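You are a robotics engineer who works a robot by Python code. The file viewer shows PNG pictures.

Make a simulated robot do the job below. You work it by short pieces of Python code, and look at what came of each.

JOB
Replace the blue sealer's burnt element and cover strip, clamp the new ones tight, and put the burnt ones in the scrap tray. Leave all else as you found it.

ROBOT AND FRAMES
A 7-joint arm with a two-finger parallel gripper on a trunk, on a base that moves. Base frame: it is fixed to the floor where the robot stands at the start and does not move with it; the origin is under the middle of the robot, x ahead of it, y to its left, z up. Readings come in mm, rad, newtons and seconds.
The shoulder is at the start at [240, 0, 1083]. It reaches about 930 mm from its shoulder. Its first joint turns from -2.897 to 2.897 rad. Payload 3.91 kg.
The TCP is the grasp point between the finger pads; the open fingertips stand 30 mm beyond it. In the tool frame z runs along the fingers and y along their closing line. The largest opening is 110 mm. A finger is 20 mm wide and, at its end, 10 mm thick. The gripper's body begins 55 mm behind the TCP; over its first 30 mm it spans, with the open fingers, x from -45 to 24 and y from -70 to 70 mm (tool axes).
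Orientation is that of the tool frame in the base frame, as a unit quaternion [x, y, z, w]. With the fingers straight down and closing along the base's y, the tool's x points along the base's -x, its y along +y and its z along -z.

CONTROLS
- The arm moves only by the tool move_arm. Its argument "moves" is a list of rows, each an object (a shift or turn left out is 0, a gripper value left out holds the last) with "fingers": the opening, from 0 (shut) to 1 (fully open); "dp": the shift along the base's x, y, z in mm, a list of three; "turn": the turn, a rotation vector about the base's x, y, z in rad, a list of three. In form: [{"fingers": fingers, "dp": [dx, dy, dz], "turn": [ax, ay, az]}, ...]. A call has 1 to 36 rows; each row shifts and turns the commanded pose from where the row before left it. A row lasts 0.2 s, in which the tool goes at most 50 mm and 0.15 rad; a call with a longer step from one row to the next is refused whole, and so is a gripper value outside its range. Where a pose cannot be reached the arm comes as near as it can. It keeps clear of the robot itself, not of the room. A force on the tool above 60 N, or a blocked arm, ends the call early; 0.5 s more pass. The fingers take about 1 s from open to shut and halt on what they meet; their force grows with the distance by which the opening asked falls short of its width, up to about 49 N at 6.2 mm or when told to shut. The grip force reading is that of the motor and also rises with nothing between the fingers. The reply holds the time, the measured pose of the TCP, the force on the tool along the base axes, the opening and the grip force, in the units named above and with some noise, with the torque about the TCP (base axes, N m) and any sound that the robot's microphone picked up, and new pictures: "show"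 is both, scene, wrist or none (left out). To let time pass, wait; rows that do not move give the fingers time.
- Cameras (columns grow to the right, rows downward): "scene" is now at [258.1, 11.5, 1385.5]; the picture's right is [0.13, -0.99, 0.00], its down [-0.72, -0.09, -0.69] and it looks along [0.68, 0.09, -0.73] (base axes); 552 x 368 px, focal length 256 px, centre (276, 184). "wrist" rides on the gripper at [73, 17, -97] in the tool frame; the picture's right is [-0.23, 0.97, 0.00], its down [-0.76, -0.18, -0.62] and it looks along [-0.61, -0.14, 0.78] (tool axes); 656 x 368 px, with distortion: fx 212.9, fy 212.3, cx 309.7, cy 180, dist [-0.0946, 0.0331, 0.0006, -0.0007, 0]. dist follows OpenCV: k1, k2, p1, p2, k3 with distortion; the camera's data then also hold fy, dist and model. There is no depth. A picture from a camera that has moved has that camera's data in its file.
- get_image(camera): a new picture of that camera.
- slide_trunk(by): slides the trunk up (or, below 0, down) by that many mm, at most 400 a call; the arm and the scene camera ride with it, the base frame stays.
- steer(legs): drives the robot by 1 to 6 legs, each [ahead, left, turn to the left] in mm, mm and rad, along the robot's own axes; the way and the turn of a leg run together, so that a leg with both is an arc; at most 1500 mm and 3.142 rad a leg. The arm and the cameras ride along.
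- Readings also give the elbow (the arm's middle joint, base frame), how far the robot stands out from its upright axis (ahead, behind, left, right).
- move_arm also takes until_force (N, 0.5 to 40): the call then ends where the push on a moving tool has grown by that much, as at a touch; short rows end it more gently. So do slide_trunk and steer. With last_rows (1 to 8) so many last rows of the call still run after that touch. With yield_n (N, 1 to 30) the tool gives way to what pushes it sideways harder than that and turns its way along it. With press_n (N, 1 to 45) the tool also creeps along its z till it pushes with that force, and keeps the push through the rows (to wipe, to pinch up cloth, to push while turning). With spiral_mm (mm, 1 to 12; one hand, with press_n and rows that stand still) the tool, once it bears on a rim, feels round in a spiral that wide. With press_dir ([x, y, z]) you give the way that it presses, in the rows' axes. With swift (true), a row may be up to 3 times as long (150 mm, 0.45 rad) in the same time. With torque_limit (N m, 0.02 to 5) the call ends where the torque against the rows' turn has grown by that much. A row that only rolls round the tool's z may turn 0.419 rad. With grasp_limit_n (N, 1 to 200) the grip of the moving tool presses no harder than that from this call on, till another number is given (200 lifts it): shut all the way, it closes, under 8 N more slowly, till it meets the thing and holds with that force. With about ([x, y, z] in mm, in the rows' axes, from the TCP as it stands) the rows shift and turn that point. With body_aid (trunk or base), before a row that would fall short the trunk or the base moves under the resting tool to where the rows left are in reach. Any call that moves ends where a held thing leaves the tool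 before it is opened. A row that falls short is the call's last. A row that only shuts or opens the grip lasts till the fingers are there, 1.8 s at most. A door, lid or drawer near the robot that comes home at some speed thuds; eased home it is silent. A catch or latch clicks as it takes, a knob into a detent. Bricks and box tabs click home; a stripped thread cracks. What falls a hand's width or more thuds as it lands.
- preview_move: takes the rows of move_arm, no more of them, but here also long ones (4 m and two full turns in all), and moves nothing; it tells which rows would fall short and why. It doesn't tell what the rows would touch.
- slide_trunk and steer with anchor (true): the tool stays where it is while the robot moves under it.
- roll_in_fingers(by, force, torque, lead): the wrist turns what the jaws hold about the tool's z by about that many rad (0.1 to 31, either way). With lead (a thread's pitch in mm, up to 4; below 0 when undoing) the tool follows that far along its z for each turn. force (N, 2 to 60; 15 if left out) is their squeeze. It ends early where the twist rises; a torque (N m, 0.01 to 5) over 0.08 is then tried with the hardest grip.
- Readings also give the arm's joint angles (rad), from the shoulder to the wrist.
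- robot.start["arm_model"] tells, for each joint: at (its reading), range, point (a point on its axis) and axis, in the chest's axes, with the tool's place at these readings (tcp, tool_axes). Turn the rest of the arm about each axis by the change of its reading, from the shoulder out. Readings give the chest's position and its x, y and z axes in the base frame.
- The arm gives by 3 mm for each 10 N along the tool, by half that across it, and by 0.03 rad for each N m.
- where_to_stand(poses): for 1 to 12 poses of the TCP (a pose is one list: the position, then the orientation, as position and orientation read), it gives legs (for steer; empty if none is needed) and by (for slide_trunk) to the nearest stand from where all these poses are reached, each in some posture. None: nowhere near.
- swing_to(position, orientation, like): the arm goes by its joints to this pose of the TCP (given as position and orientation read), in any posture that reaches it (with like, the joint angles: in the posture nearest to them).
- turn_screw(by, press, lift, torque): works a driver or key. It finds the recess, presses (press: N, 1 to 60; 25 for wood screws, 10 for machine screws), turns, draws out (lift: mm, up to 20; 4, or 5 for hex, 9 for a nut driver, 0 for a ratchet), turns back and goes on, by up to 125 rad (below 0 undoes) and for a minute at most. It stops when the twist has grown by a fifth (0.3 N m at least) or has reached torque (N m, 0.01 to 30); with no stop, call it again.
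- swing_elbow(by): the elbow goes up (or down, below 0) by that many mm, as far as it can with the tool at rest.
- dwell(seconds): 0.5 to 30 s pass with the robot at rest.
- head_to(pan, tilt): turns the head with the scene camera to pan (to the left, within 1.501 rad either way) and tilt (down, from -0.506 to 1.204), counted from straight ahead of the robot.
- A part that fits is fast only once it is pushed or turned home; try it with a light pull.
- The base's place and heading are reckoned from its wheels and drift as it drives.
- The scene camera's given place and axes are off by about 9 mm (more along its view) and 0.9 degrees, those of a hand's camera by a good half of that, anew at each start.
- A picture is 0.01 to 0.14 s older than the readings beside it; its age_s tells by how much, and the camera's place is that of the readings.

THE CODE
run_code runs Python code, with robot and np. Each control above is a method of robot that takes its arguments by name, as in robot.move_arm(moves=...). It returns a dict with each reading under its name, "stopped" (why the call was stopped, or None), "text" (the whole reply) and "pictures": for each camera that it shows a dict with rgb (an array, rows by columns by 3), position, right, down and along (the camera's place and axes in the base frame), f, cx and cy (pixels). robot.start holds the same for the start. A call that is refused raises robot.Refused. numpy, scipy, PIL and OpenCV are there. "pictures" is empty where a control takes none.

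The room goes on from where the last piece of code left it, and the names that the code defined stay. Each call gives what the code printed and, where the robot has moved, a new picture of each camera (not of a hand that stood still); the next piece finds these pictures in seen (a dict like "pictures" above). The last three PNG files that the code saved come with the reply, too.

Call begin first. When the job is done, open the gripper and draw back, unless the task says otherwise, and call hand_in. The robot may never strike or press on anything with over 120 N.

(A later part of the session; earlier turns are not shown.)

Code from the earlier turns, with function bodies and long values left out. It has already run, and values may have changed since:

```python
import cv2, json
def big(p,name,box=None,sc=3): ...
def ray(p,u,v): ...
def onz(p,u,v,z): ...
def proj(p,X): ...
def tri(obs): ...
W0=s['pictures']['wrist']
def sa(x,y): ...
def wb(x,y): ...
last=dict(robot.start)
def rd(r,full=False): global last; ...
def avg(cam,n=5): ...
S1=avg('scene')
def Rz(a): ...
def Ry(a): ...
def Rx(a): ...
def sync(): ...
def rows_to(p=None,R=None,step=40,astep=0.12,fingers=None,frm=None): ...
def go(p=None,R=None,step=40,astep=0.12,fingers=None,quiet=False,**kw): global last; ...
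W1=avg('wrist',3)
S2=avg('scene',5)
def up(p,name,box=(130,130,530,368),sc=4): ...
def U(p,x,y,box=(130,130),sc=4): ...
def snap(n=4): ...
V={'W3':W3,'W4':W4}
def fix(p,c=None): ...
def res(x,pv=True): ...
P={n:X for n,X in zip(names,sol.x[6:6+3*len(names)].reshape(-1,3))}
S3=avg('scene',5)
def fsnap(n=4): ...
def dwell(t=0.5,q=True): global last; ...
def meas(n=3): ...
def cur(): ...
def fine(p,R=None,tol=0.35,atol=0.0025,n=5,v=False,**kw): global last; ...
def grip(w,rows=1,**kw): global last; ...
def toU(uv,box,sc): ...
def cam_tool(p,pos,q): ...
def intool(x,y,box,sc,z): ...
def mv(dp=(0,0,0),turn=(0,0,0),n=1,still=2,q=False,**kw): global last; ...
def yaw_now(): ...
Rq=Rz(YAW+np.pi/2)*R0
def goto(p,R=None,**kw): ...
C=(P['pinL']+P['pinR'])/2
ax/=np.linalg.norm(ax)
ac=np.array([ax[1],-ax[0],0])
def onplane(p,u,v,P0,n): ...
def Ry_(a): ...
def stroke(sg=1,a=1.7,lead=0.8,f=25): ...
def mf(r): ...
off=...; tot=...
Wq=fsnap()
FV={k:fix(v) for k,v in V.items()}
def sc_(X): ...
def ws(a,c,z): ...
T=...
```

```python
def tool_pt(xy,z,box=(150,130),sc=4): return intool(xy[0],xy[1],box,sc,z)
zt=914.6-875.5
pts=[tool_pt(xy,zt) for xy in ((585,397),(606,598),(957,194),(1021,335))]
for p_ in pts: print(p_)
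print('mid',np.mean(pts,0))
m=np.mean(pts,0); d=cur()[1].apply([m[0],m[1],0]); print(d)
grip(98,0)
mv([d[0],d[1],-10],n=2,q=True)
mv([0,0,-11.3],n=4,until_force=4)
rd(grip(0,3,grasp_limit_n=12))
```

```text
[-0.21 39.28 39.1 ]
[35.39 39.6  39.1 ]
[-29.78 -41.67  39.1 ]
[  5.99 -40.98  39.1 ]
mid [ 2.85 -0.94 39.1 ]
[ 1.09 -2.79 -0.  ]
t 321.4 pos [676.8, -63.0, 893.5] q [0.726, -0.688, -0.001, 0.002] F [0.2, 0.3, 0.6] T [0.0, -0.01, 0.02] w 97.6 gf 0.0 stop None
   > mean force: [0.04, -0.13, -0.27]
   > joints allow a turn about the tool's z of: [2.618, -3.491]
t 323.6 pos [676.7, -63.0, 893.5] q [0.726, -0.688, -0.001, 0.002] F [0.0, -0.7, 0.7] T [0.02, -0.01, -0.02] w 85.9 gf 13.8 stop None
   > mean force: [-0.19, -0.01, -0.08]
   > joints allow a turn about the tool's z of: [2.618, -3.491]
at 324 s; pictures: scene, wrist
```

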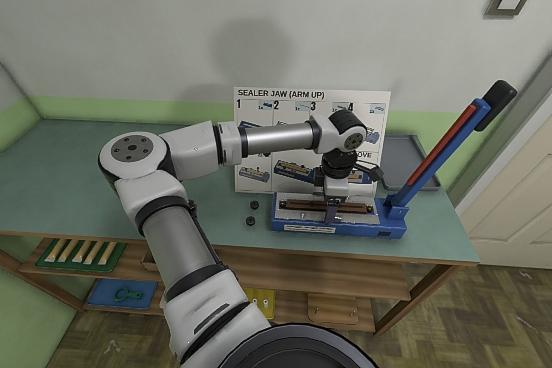

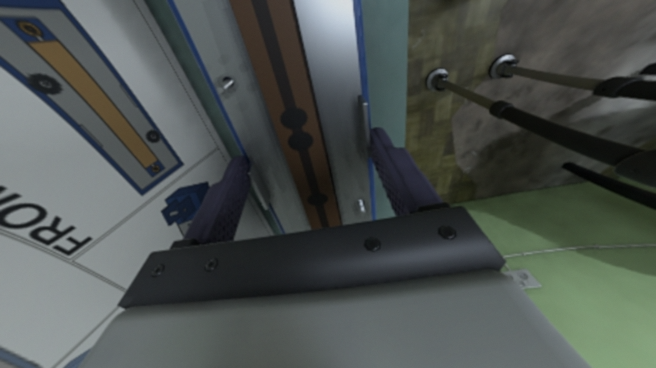

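```python
rd(grip(0,3,grasp_limit_n=40))
V['FrSeat']=snap(6); frame_seat=cur(); up(V['FrSeat'],'a.png',(220,130,500,368),5)
for i in range(6):
    r=mv([0,0,2.5],n=1,still=3,q=True); print(r['position'],mf(r),r['ft_torque'],r['grip_width'])
    if abs(mf(r)[2])>9: break
V['FrUp']=snap(6); up(V['FrUp'],'b.png',(220,130,500,368),5)
```

```text
t 324.5 pos [676.7, -63.0, 893.5] q [0.726, -0.688, -0.001, 0.002] F [-0.5, 0.2, -0.2] T [-0.03, 0.03, 0.0] w 85.3 gf 38.4 stop None
   > mean force: [-0.04, -0.18, -0.14]
   > joints allow a turn about the tool's z of: [2.618, -3.491]
[677.0, -63.9, 896.4] [ 0.09  0.05 -3.45] [-0.02, -0.03, 0.04] 85.2
[677.6, -62.4, 898.4] [-0.03  0.1  -3.37] [-0.04, 0.02, 0.0] 85.2
[676.6, -61.4, 900.5] [ 0.2  -0.04 -3.33] [-0.01, -0.03, -0.05] 85.2
[676.5, -61.3, 903.6] [-0.05  0.19 -3.4 ] [-0.01, 0.01, -0.01] 85.2
[676.8, -61.7, 905.8] [ 0.24 -0.13 -3.36] [-0.01, 0.0, -0.02] 85.2
[677.2, -61.1, 907.5] [ 0.22  0.32 -3.61] [-0.02, -0.01, 0.0] 85.2
at 330 s; pictures: scene, wrist, a.png, b.png
```

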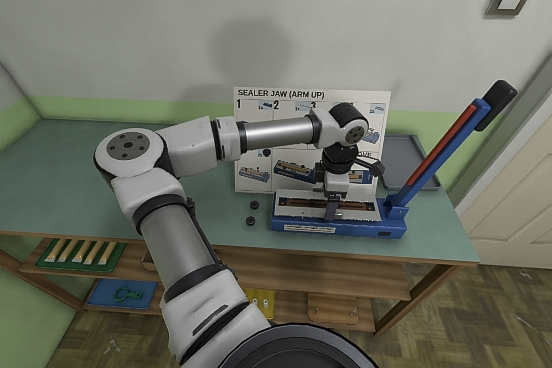

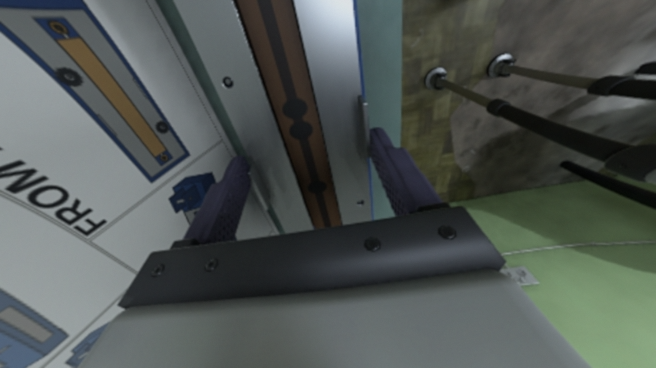

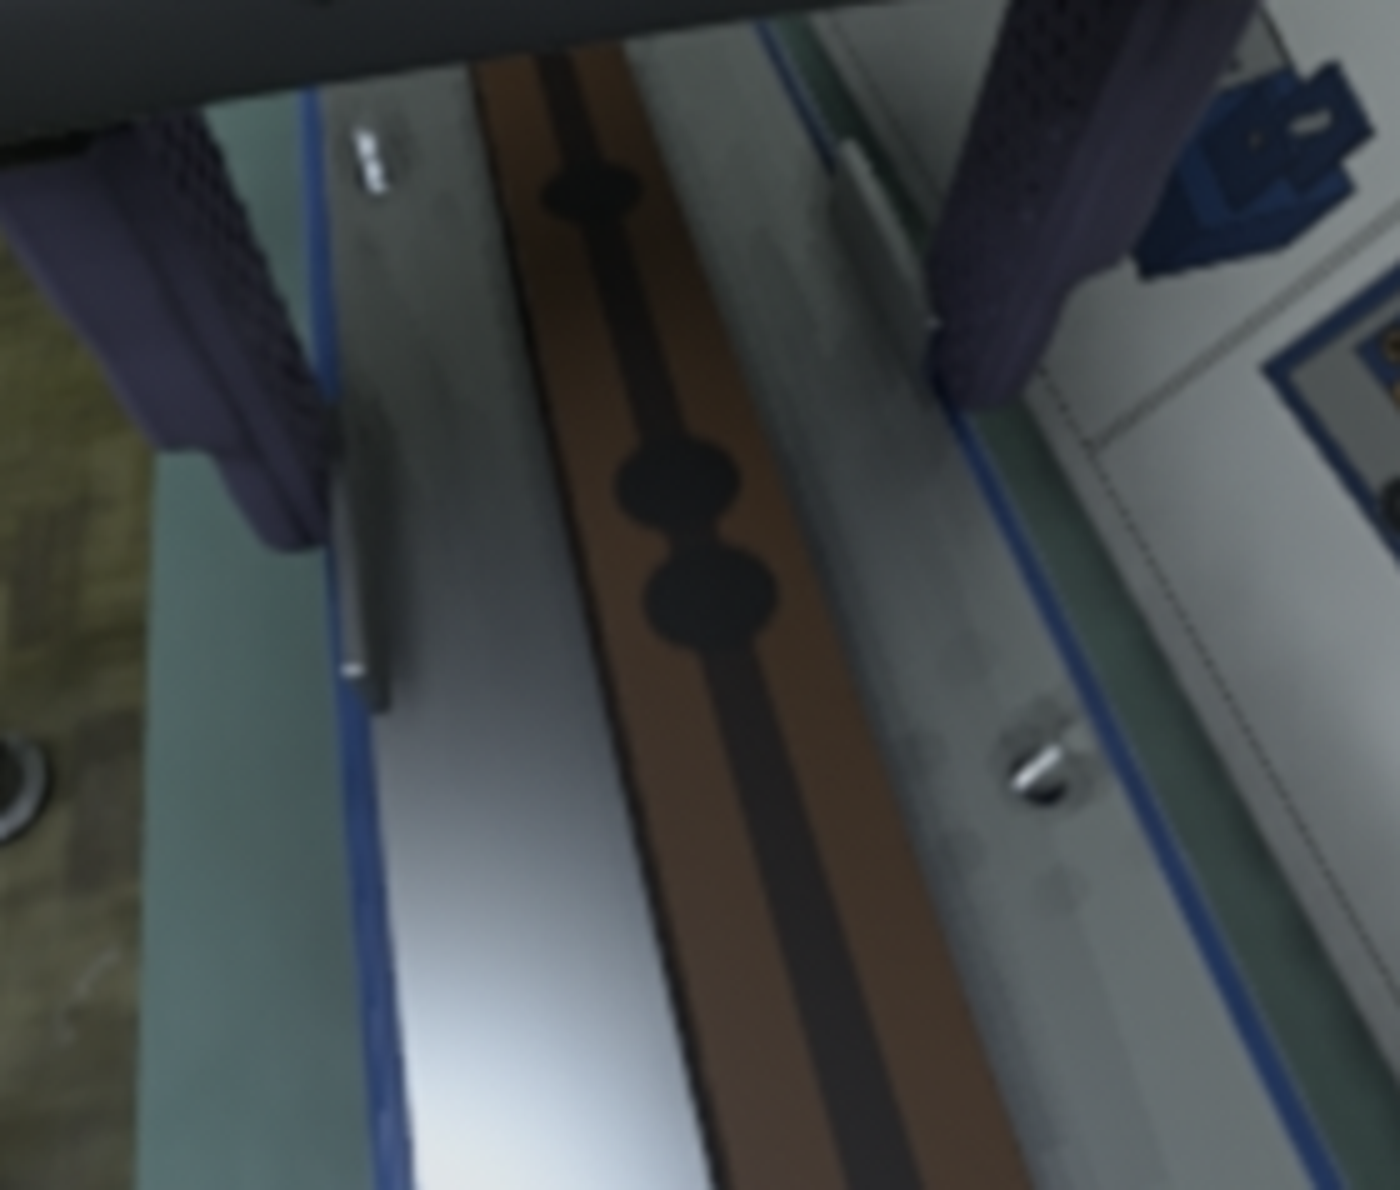

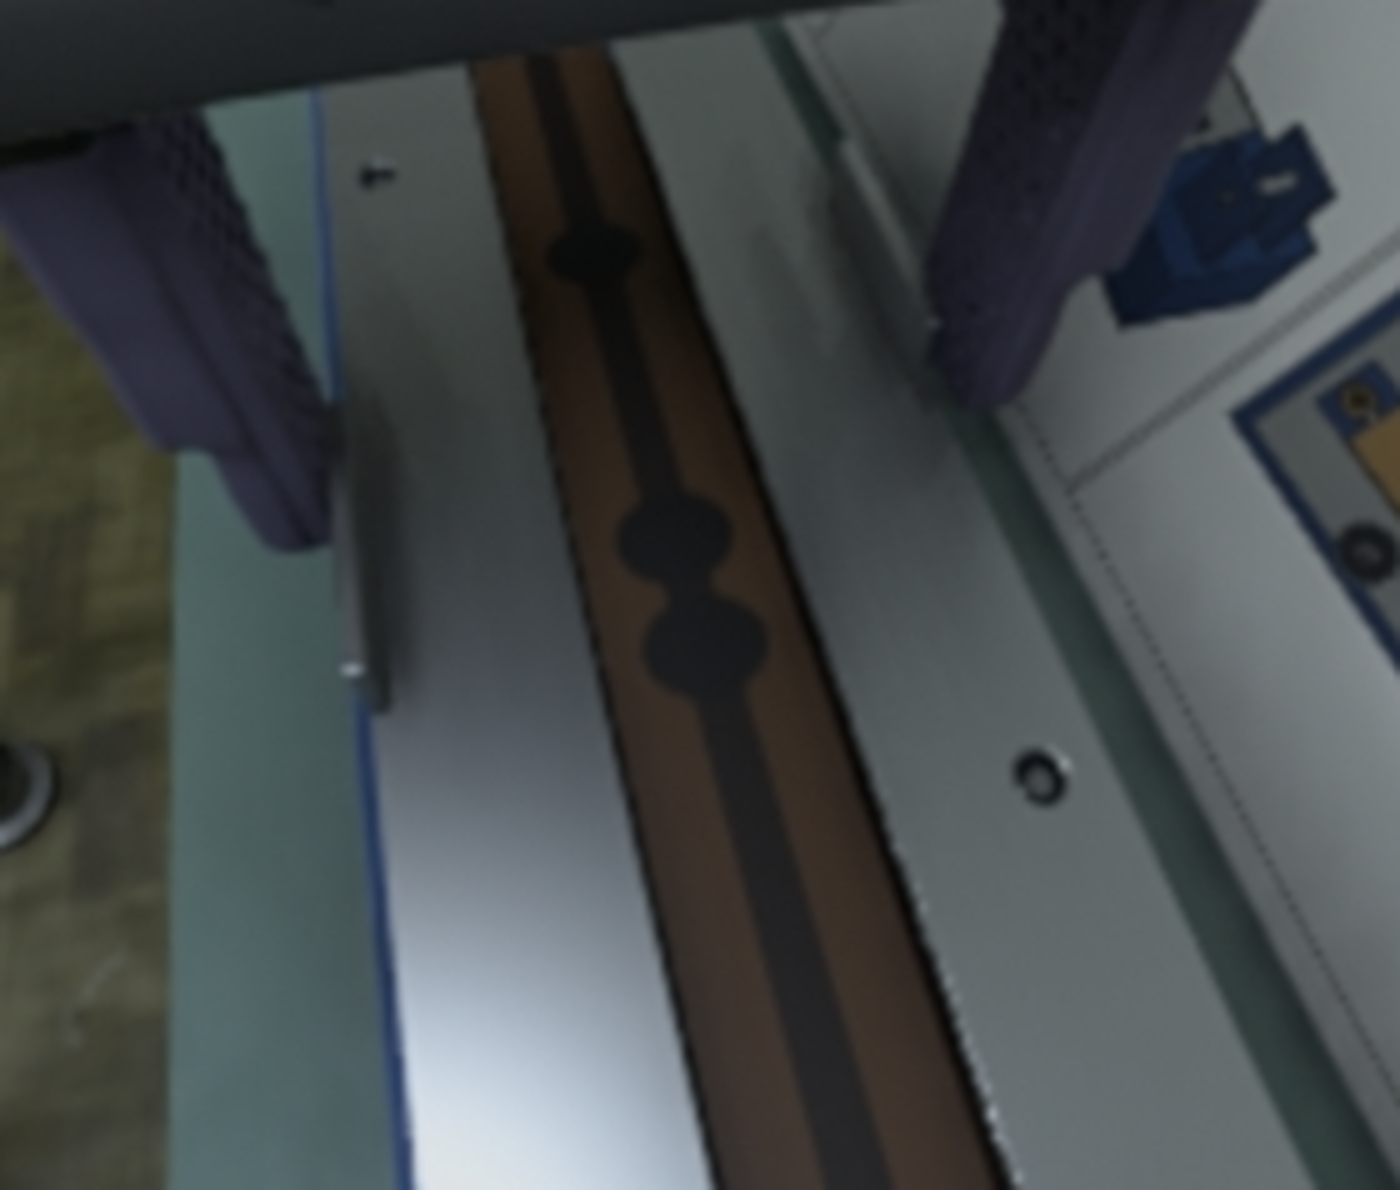

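```python
mv([0,0,32],n=3,q=True); sync()
go([680,350,940],Rq,step=25,quiet=True); print(last['joint angles'],last['elbow'],last['grip_width'])
go([680,350,852],step=20,quiet=True)
go([680,350,828],step=2,until_force=4)
dwell(0.5,False)
up(fsnap(),'a.png',(220,130,500,368),4)
```

```text
[-1.443, 1.702, 1.527, 1.534, 1.447, 1.627, 1.422] [322.9, 350.3, 1121.6] 85.2
t 338.6 pos [680.0, 349.3, 836.1] q [0.726, -0.687, -0.001, -0.001] F [-0.1, 0.2, -1.9] T [-0.19, -0.03, 0.01] w 85.2 gf 37.9 stop stopped in row 9: the force on the tool changed by as much as was asked; the commanded pose now lies on the row's line, as far along as the tool got
   > joints allow a turn about the tool's z of: [1.571, -4.363]
   > stopped in row 9: the force on the tool changed by as much as was asked; the commanded pose now lies on the row's line, as far along as the tool got
t 339.2 pos [680.0, 349.3, 836.0] q [0.726, -0.687, -0.001, -0.001] F [-0.3, -2.0, -2.1] T [-0.14, 0.02, -0.02] w 85.2 gf 38.0 stop None
   > mean force: [-0.1, -0.28, -2.64]
at 339 s; pictures: scene, wrist, a.png
```

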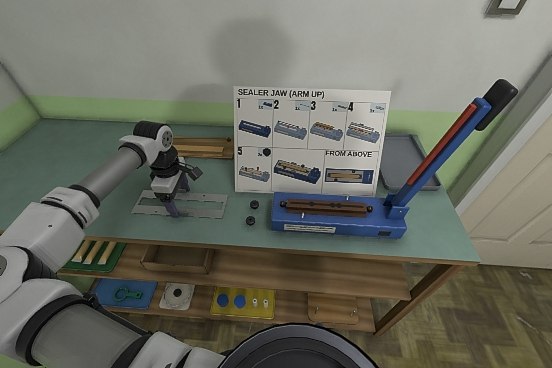

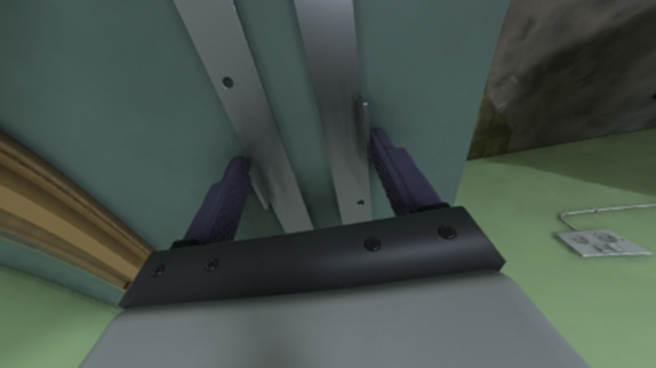

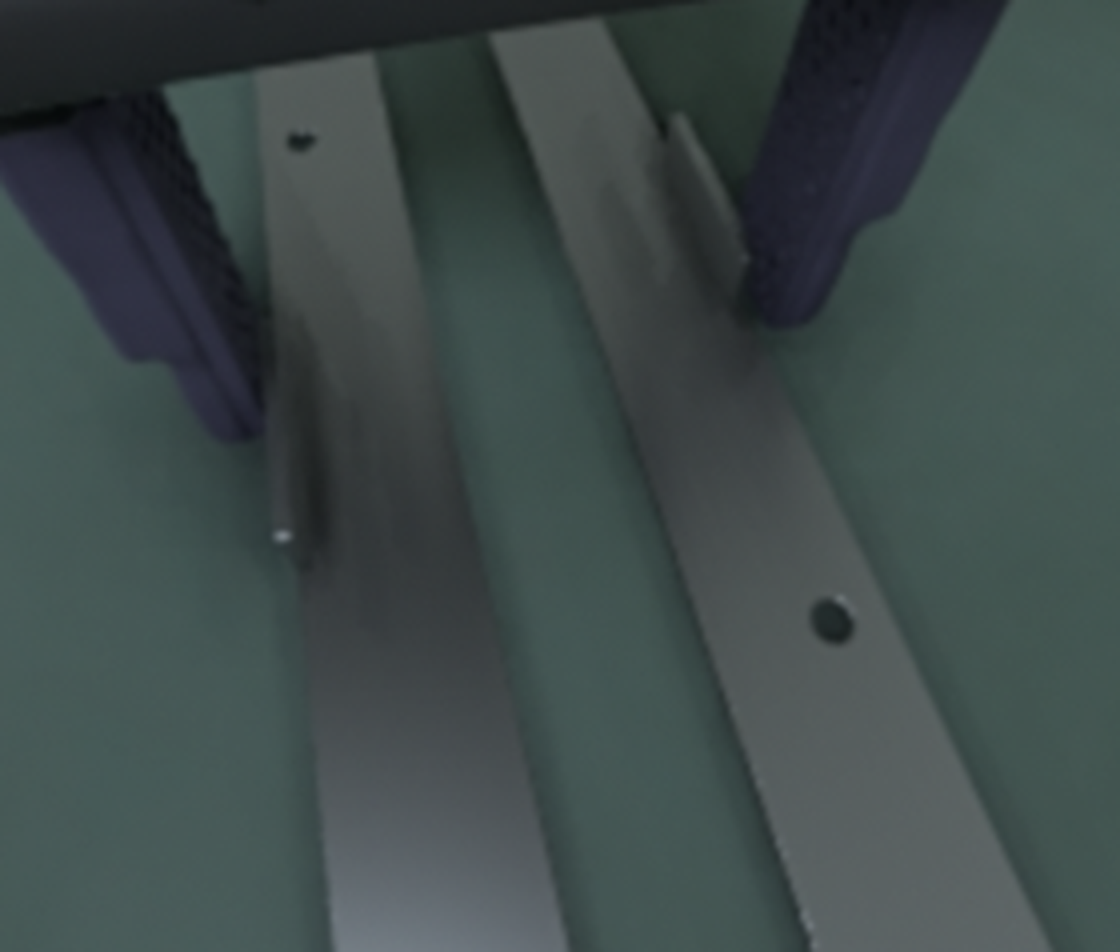

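```python
mv([0,0,-0.8],still=3)
frame_park=cur()
grip(100,2); mv([0,0,30],n=3,q=True); V['Fp']=snap(); sync()
go([680,300,950],quiet=True)
go([670,-20,945],Ry_(0.25),quiet=True,fingers=1); V['L1']=snap(); up(V['L1'],'a.png')
go([680,-100,945],Ry_(0.25),quiet=True); V['L2']=snap(); up(V['L2'],'b.png')
go(ws(40,0,930),Rq,quiet=True); V['L3']=snap(); up(V['L3'],'c.png')
```

```text
t 340.0 pos [680.0, 349.3, 836.1] q [0.726, -0.688, -0.001, -0.001] F [-0.1, -0.3, -2.7] T [-0.14, 0.02, 0.0] w 85.2 gf 37.9 stop None
   > mean force: [-0.11, -0.46, -2.7]
   > joints allow a turn about the tool's z of: [1.571, -4.363]
at 350 s; pictures: scene, wrist, a.png, b.png, c.png
```

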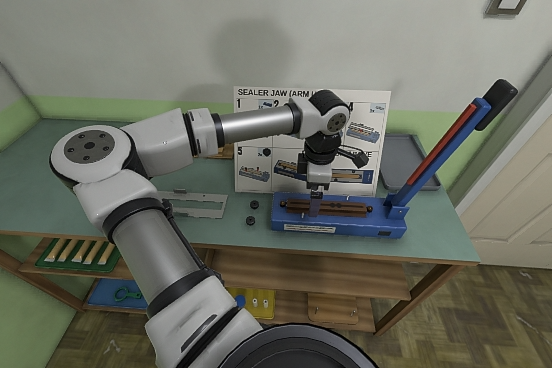

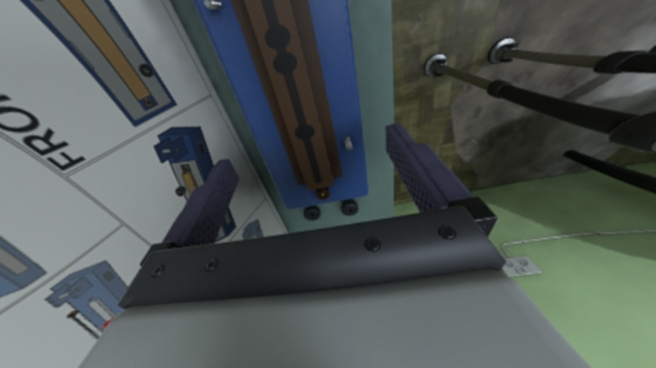

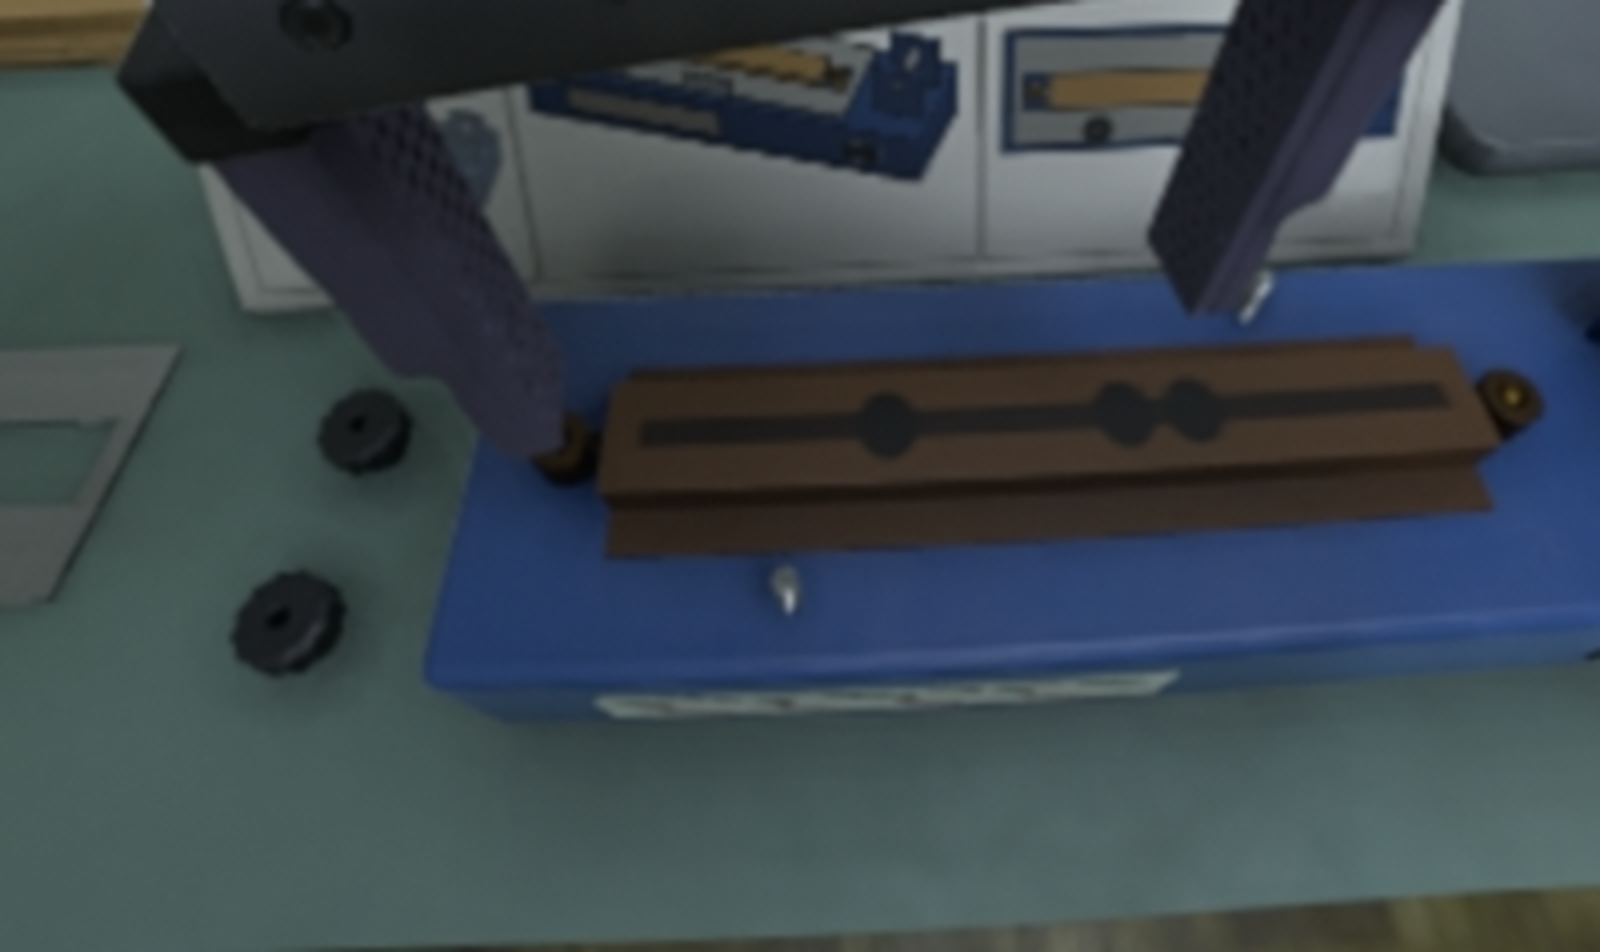

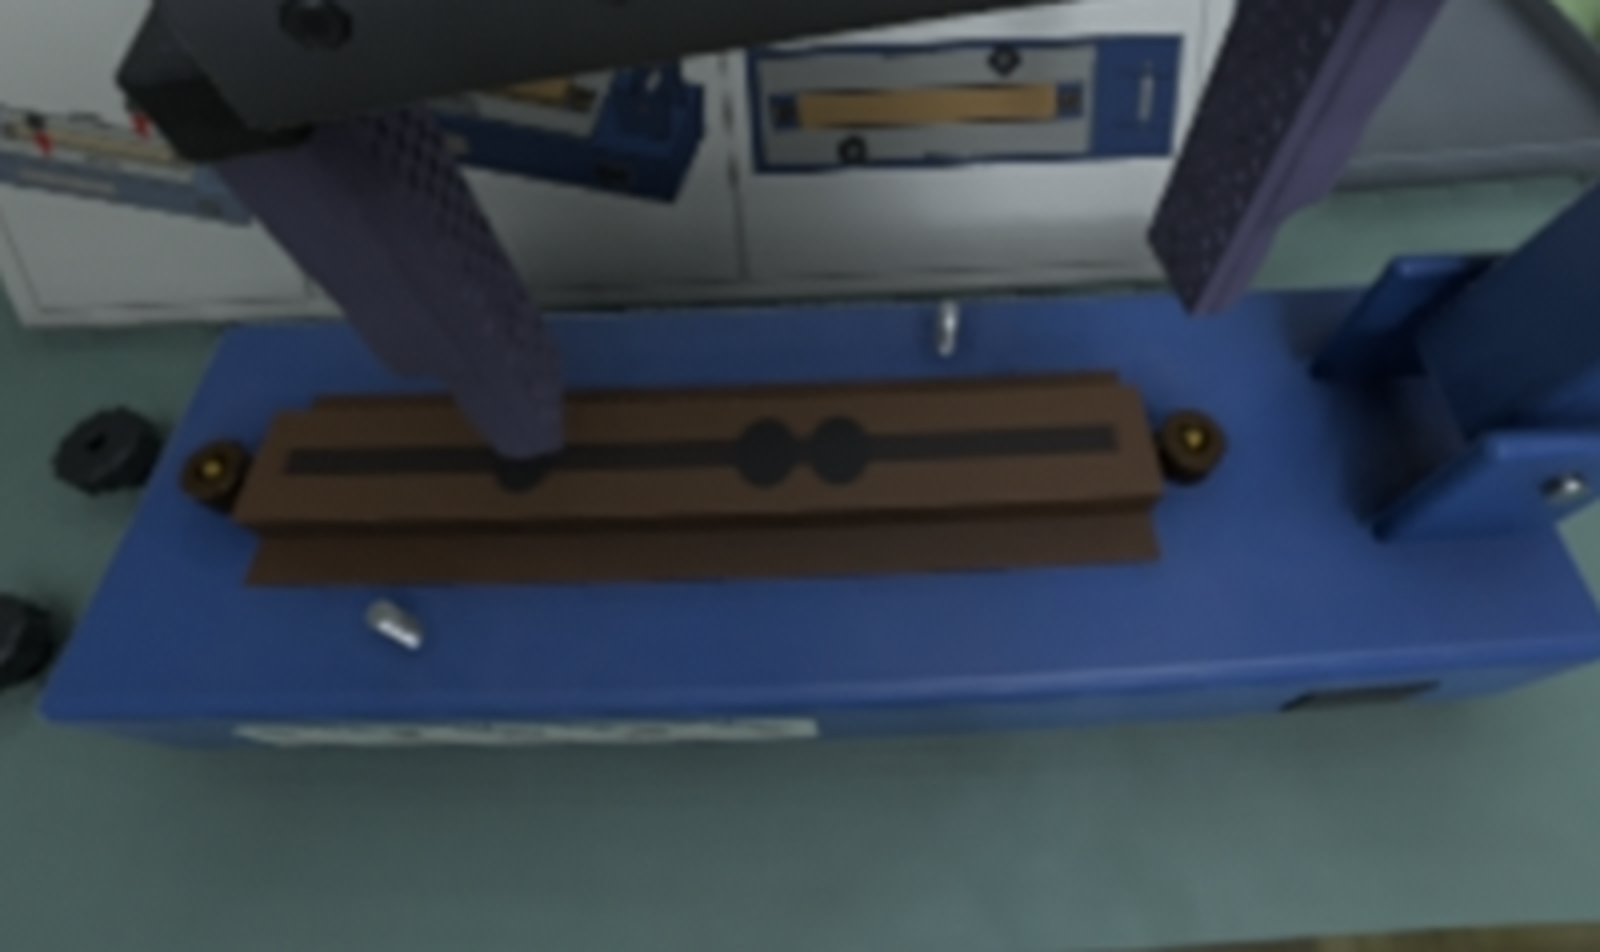

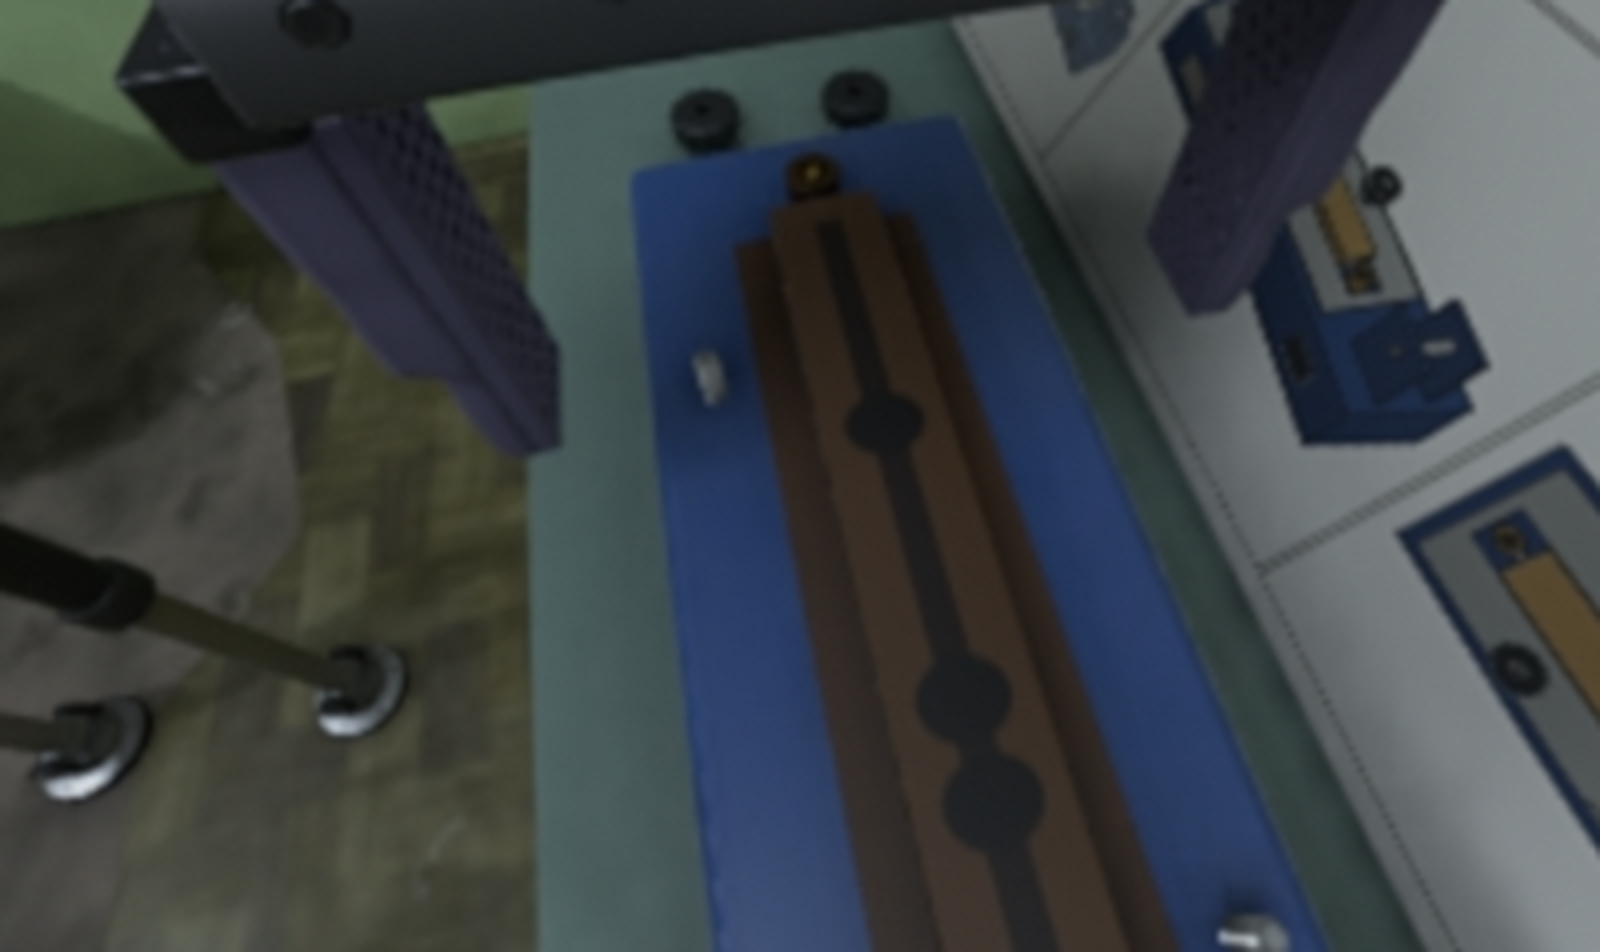

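```python
big(S3,'a.png',(360,80,470,210),9)
for n,(x,y) in dict(nl=(503,700),nr=(838,700),fr=(668,388),fl=(512,390)).items(): print(n,onz(S2,300+x/6,70+y/6,820))
cardN=np.cross(np.array([895.17,193.78,1049.85])-[748.9,200,804],ax); cardN/=np.linalg.norm(cardN)
print('card TR',onplane(S2,300+545/6,70+133/6,np.array([748.9,200,804]),cardN),'TL',onplane(S1,228+50/8,82+48/8,np.array([748.9,200,804]),cardN))
print('card BR',tri([U(fix(V['L1']),1412,254),U(fix(V['J']),1510,660),U(FV['F'],250,540)]))
print('card BL',tri([U(fix(V['L1']),243,311),U(fix(V['L2']),22,325),U(FV['C'],950,88)]))
print('wall',onz(S3,200,125,803),onz(S3,400,135,803))
print('table corner',onz(S3,479,262,803),onz(S3,0,232,803))
for yaw in (0.05,):
    R=Ry_(yaw); print(robot.where_to_stand(poses=[[930,-340,850]+R.as_quat().tolist()])['text'])
```

```text
nl [ 819.46 -243.15  820.  ]
nr [ 841.19 -410.02  820.  ]
fr [1104.58 -386.66  820.  ]
fl [1089.93 -290.28  820.  ]
card TR [ 924.25 -204.06 1065.24] TL [ 902.1   209.58 1062.86]
card BR (array([ 773.17, -213.79,  804.86]), [1.2, 1.2, 0.1])
card BL (array([747.79, 205.14, 802.44]), [1.4, 1.9, 1.2])
wall [1092.13  428.89  803.  ] [1125.88 -356.77  803.  ]
table corner [ 610.53 -442.61  803.  ] [536.31 791.68 803.  ]
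legs: [[150.0, -150.0, 0.0]]
by: 0.0
at 350 s; pictures: scene, wrist, a.png
```

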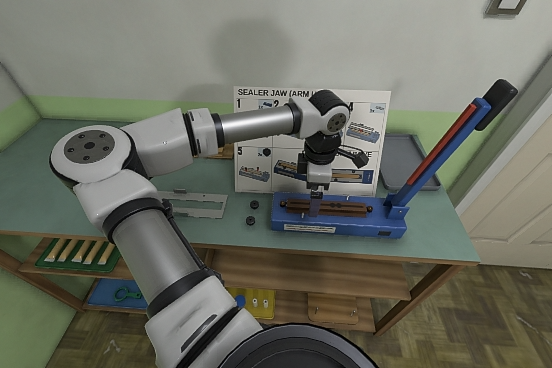

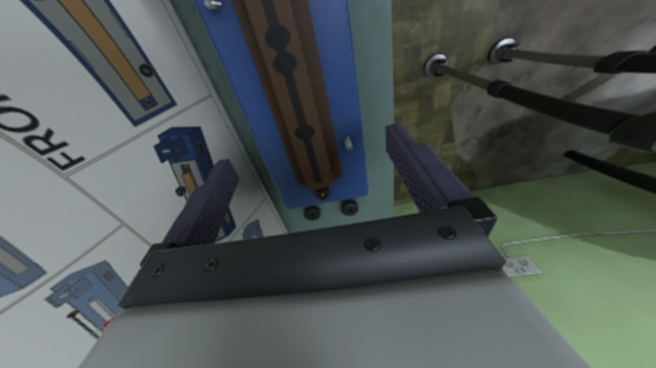

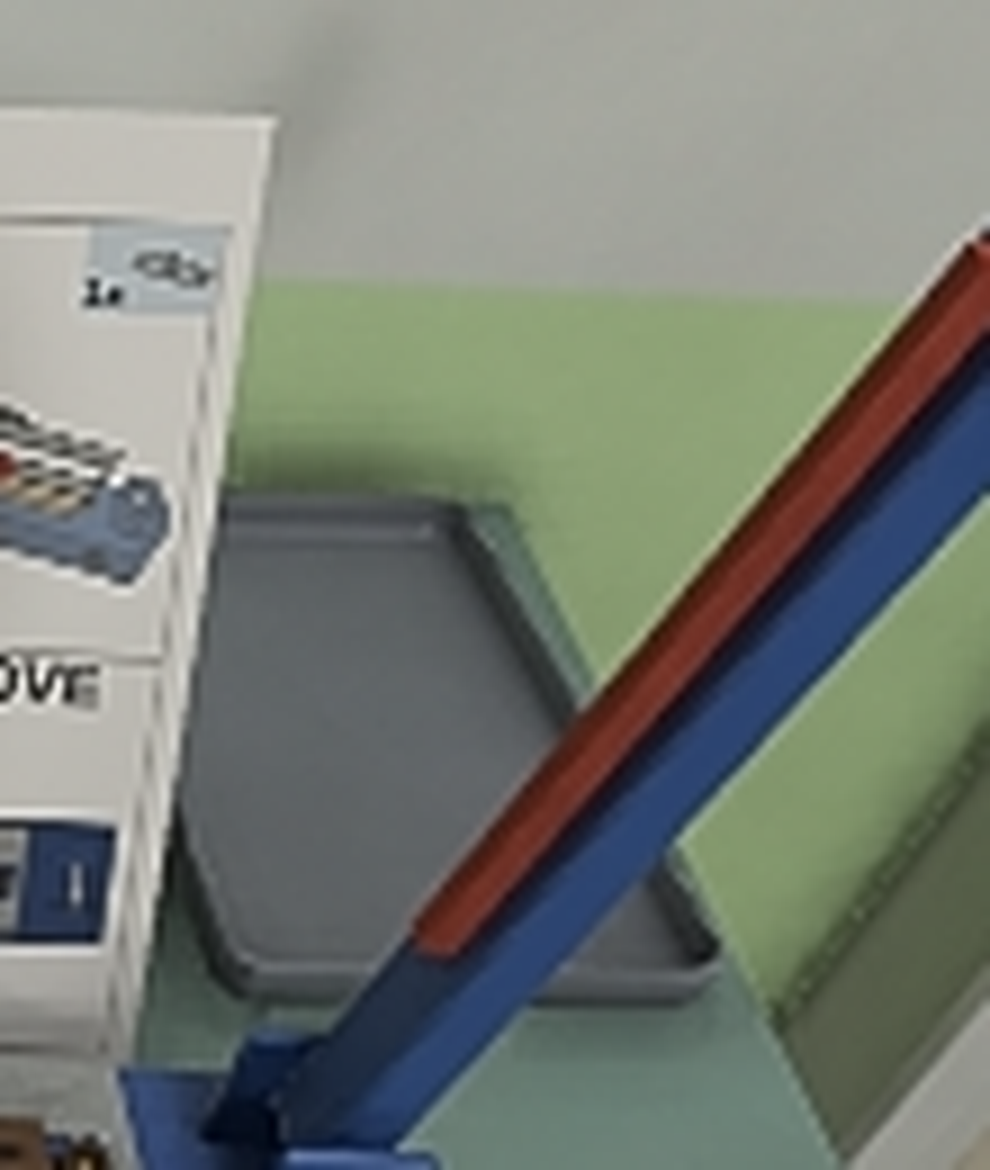

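```python
r=robot.head_to(pan=-1.1,tilt=0.85); H1=r['pictures']['scene']; big(H1,'a.png',None,2)
r=robot.head_to(pan=-1.5,tilt=0.5); H2=r['pictures']['scene']; big(H2,'b.png',None,2)
r=robot.head_to(pan=0.129,tilt=0.812)
```

```text
at 355 s; pictures: scene, wrist, a.png, b.png
```

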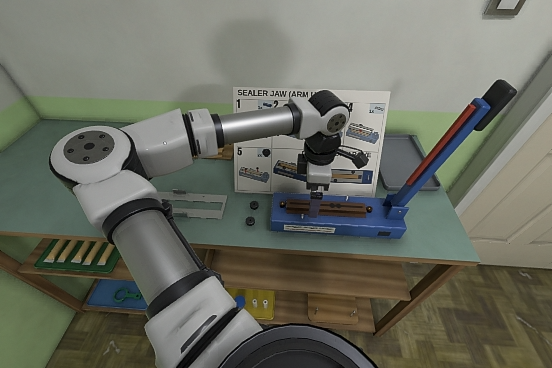

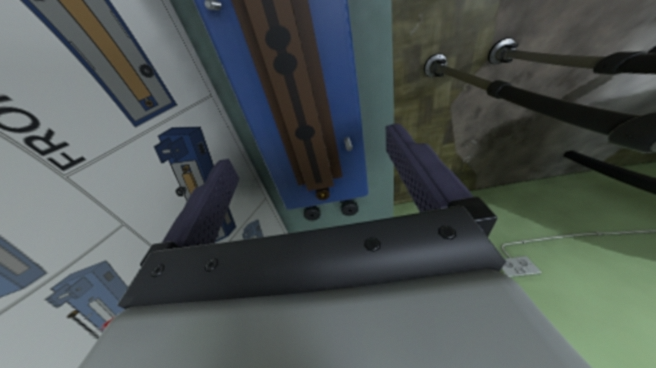

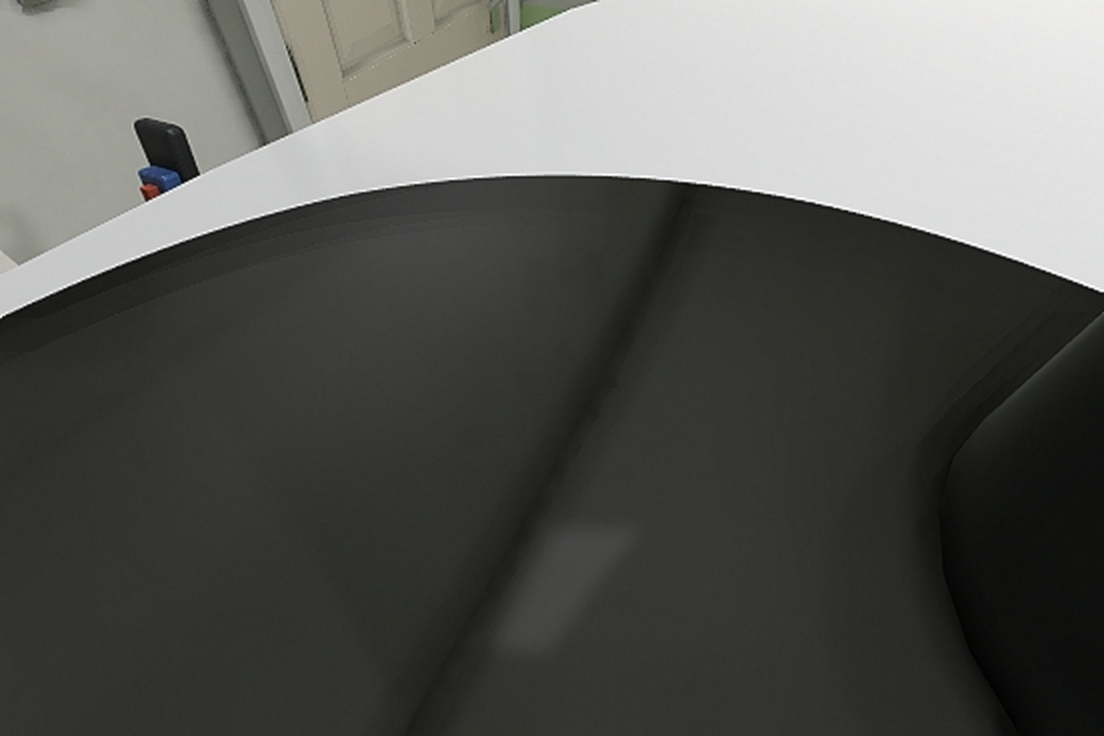

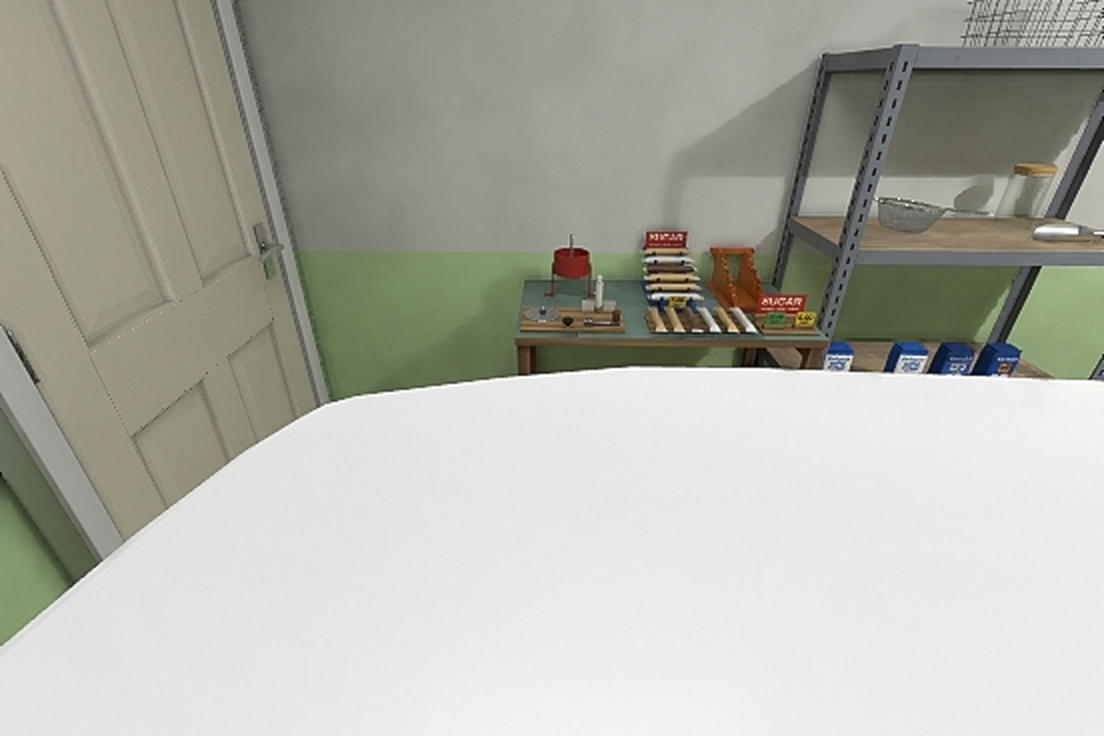

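```python
print('leg foot W0',onz(W0,80,55,0), 'W1',onz(W1,27,60,0))
print('table corner',onz(H2,516/2,340/2,800),onz(H2,826/2,338/2,800))
print('G: ',onz(FV['G'],100,290,0),onz(FV['G'],135,265,0),onz(FV['G'],0,340,0))
print('wall foot',onz(W0,200,160,0),onz(W0,130,185,0), onz(S3,480,265,0),onz(S3,550,268,0))
big(V['G'],'a.png',(0,0,330,368),3)
```

```text
leg foot W0 [  363.06 -1405.99     0.  ] W1 [  355.39 -1408.96     0.  ]
table corner [  368.44 -1372.47   800.  ] [ -494.38 -1447.31   800.  ]
G:  [-2198.93 -2011.09     0.  ] [-1362.4  -1576.77     0.  ] [-4780.51 -3070.13     0.  ]
wall foot [ 1087.05 -1140.57     0.  ] [ 1160.15 -1815.29     0.  ] [ 1076.29 -1064.96     0.  ] [ 1108.54 -1453.15     0.  ]
at 355 s; pictures: a.png
```

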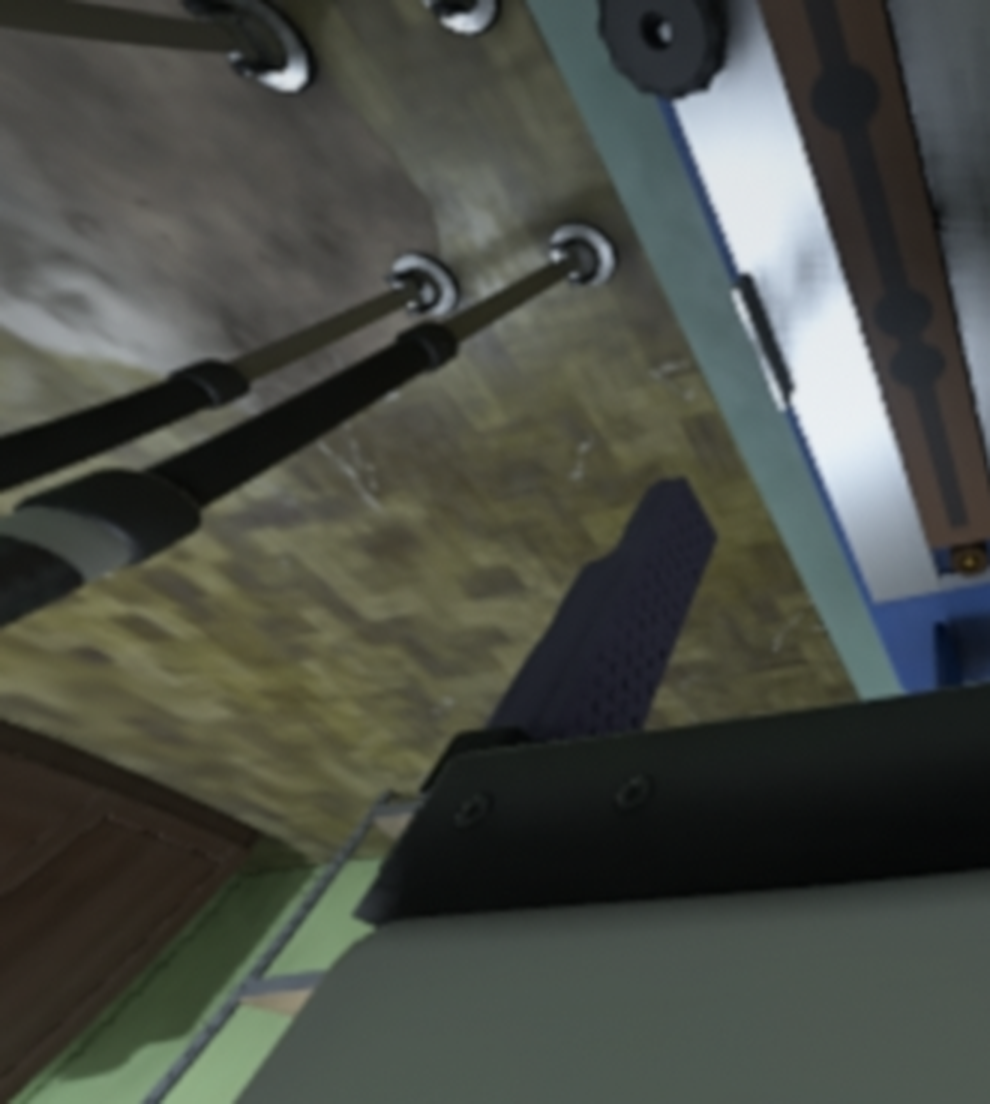

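```python
grip(42,0)
go(ws(-1,0,915),Rq,quiet=True); go(ws(-1,0,892.5),step=5,until_force=4)
rd(grip(0,3,grasp_limit_n=12))
V['StSeat']=snap(5); strip_seat=cur(); up(V['StSeat'],'a.png',(220,130,500,368),4)
for i in range(5):
    r=mv([0,0,3],n=1,still=3,q=True); print(r['position'],mf(r),r['ft_torque'],r['grip_width'])
    if abs(mf(r)[2])>5: break
V['StUp']=snap(5); up(V['StUp'],'b.png',(220,130,500,368),4)
```

```text
t 359.8 pos [675.2, -62.6, 894.2] q [0.724, -0.69, -0.003, -0.001] F [0.9, 0.7, 0.4] T [-0.01, 0.01, 0.02] w 41.5 gf 0.0 stop None
   > joints allow a turn about the tool's z of: [2.618, -3.491]
t 361.9 pos [677.2, -62.7, 895.1] q [0.724, -0.69, -0.003, -0.003] F [2.5, 1.4, 0.5] T [-0.01, -0.08, 0.02] w 26.7 gf 11.9 stop None
   > mean force: [0.88, 0.16, 0.04]
   > joints allow a turn about the tool's z of: [2.618, -3.491]
[676.5, -61.4, 898.1] [ 0.42 -0.21  0.  ] [0.0, -0.03, 0.05] 26.7
[676.4, -62.4, 900.3] [ 0.27 -0.04 -0.44] [-0.05, 0.02, 0.0] 26.7
[676.2, -63.5, 903.7] [ 2.33 -0.01 -0.78] [0.0, -0.09, 0.04] 26.7
[676.2, -62.5, 905.7] [-0.27  0.05  0.07] [-0.02, -0.04, -0.02] 26.7
[675.7, -63.0, 909.6] [ 0.2   0.19 -0.24] [0.02, -0.04, 0.01] 26.7
at 366 s; pictures: scene, wrist, a.png, b.png
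```

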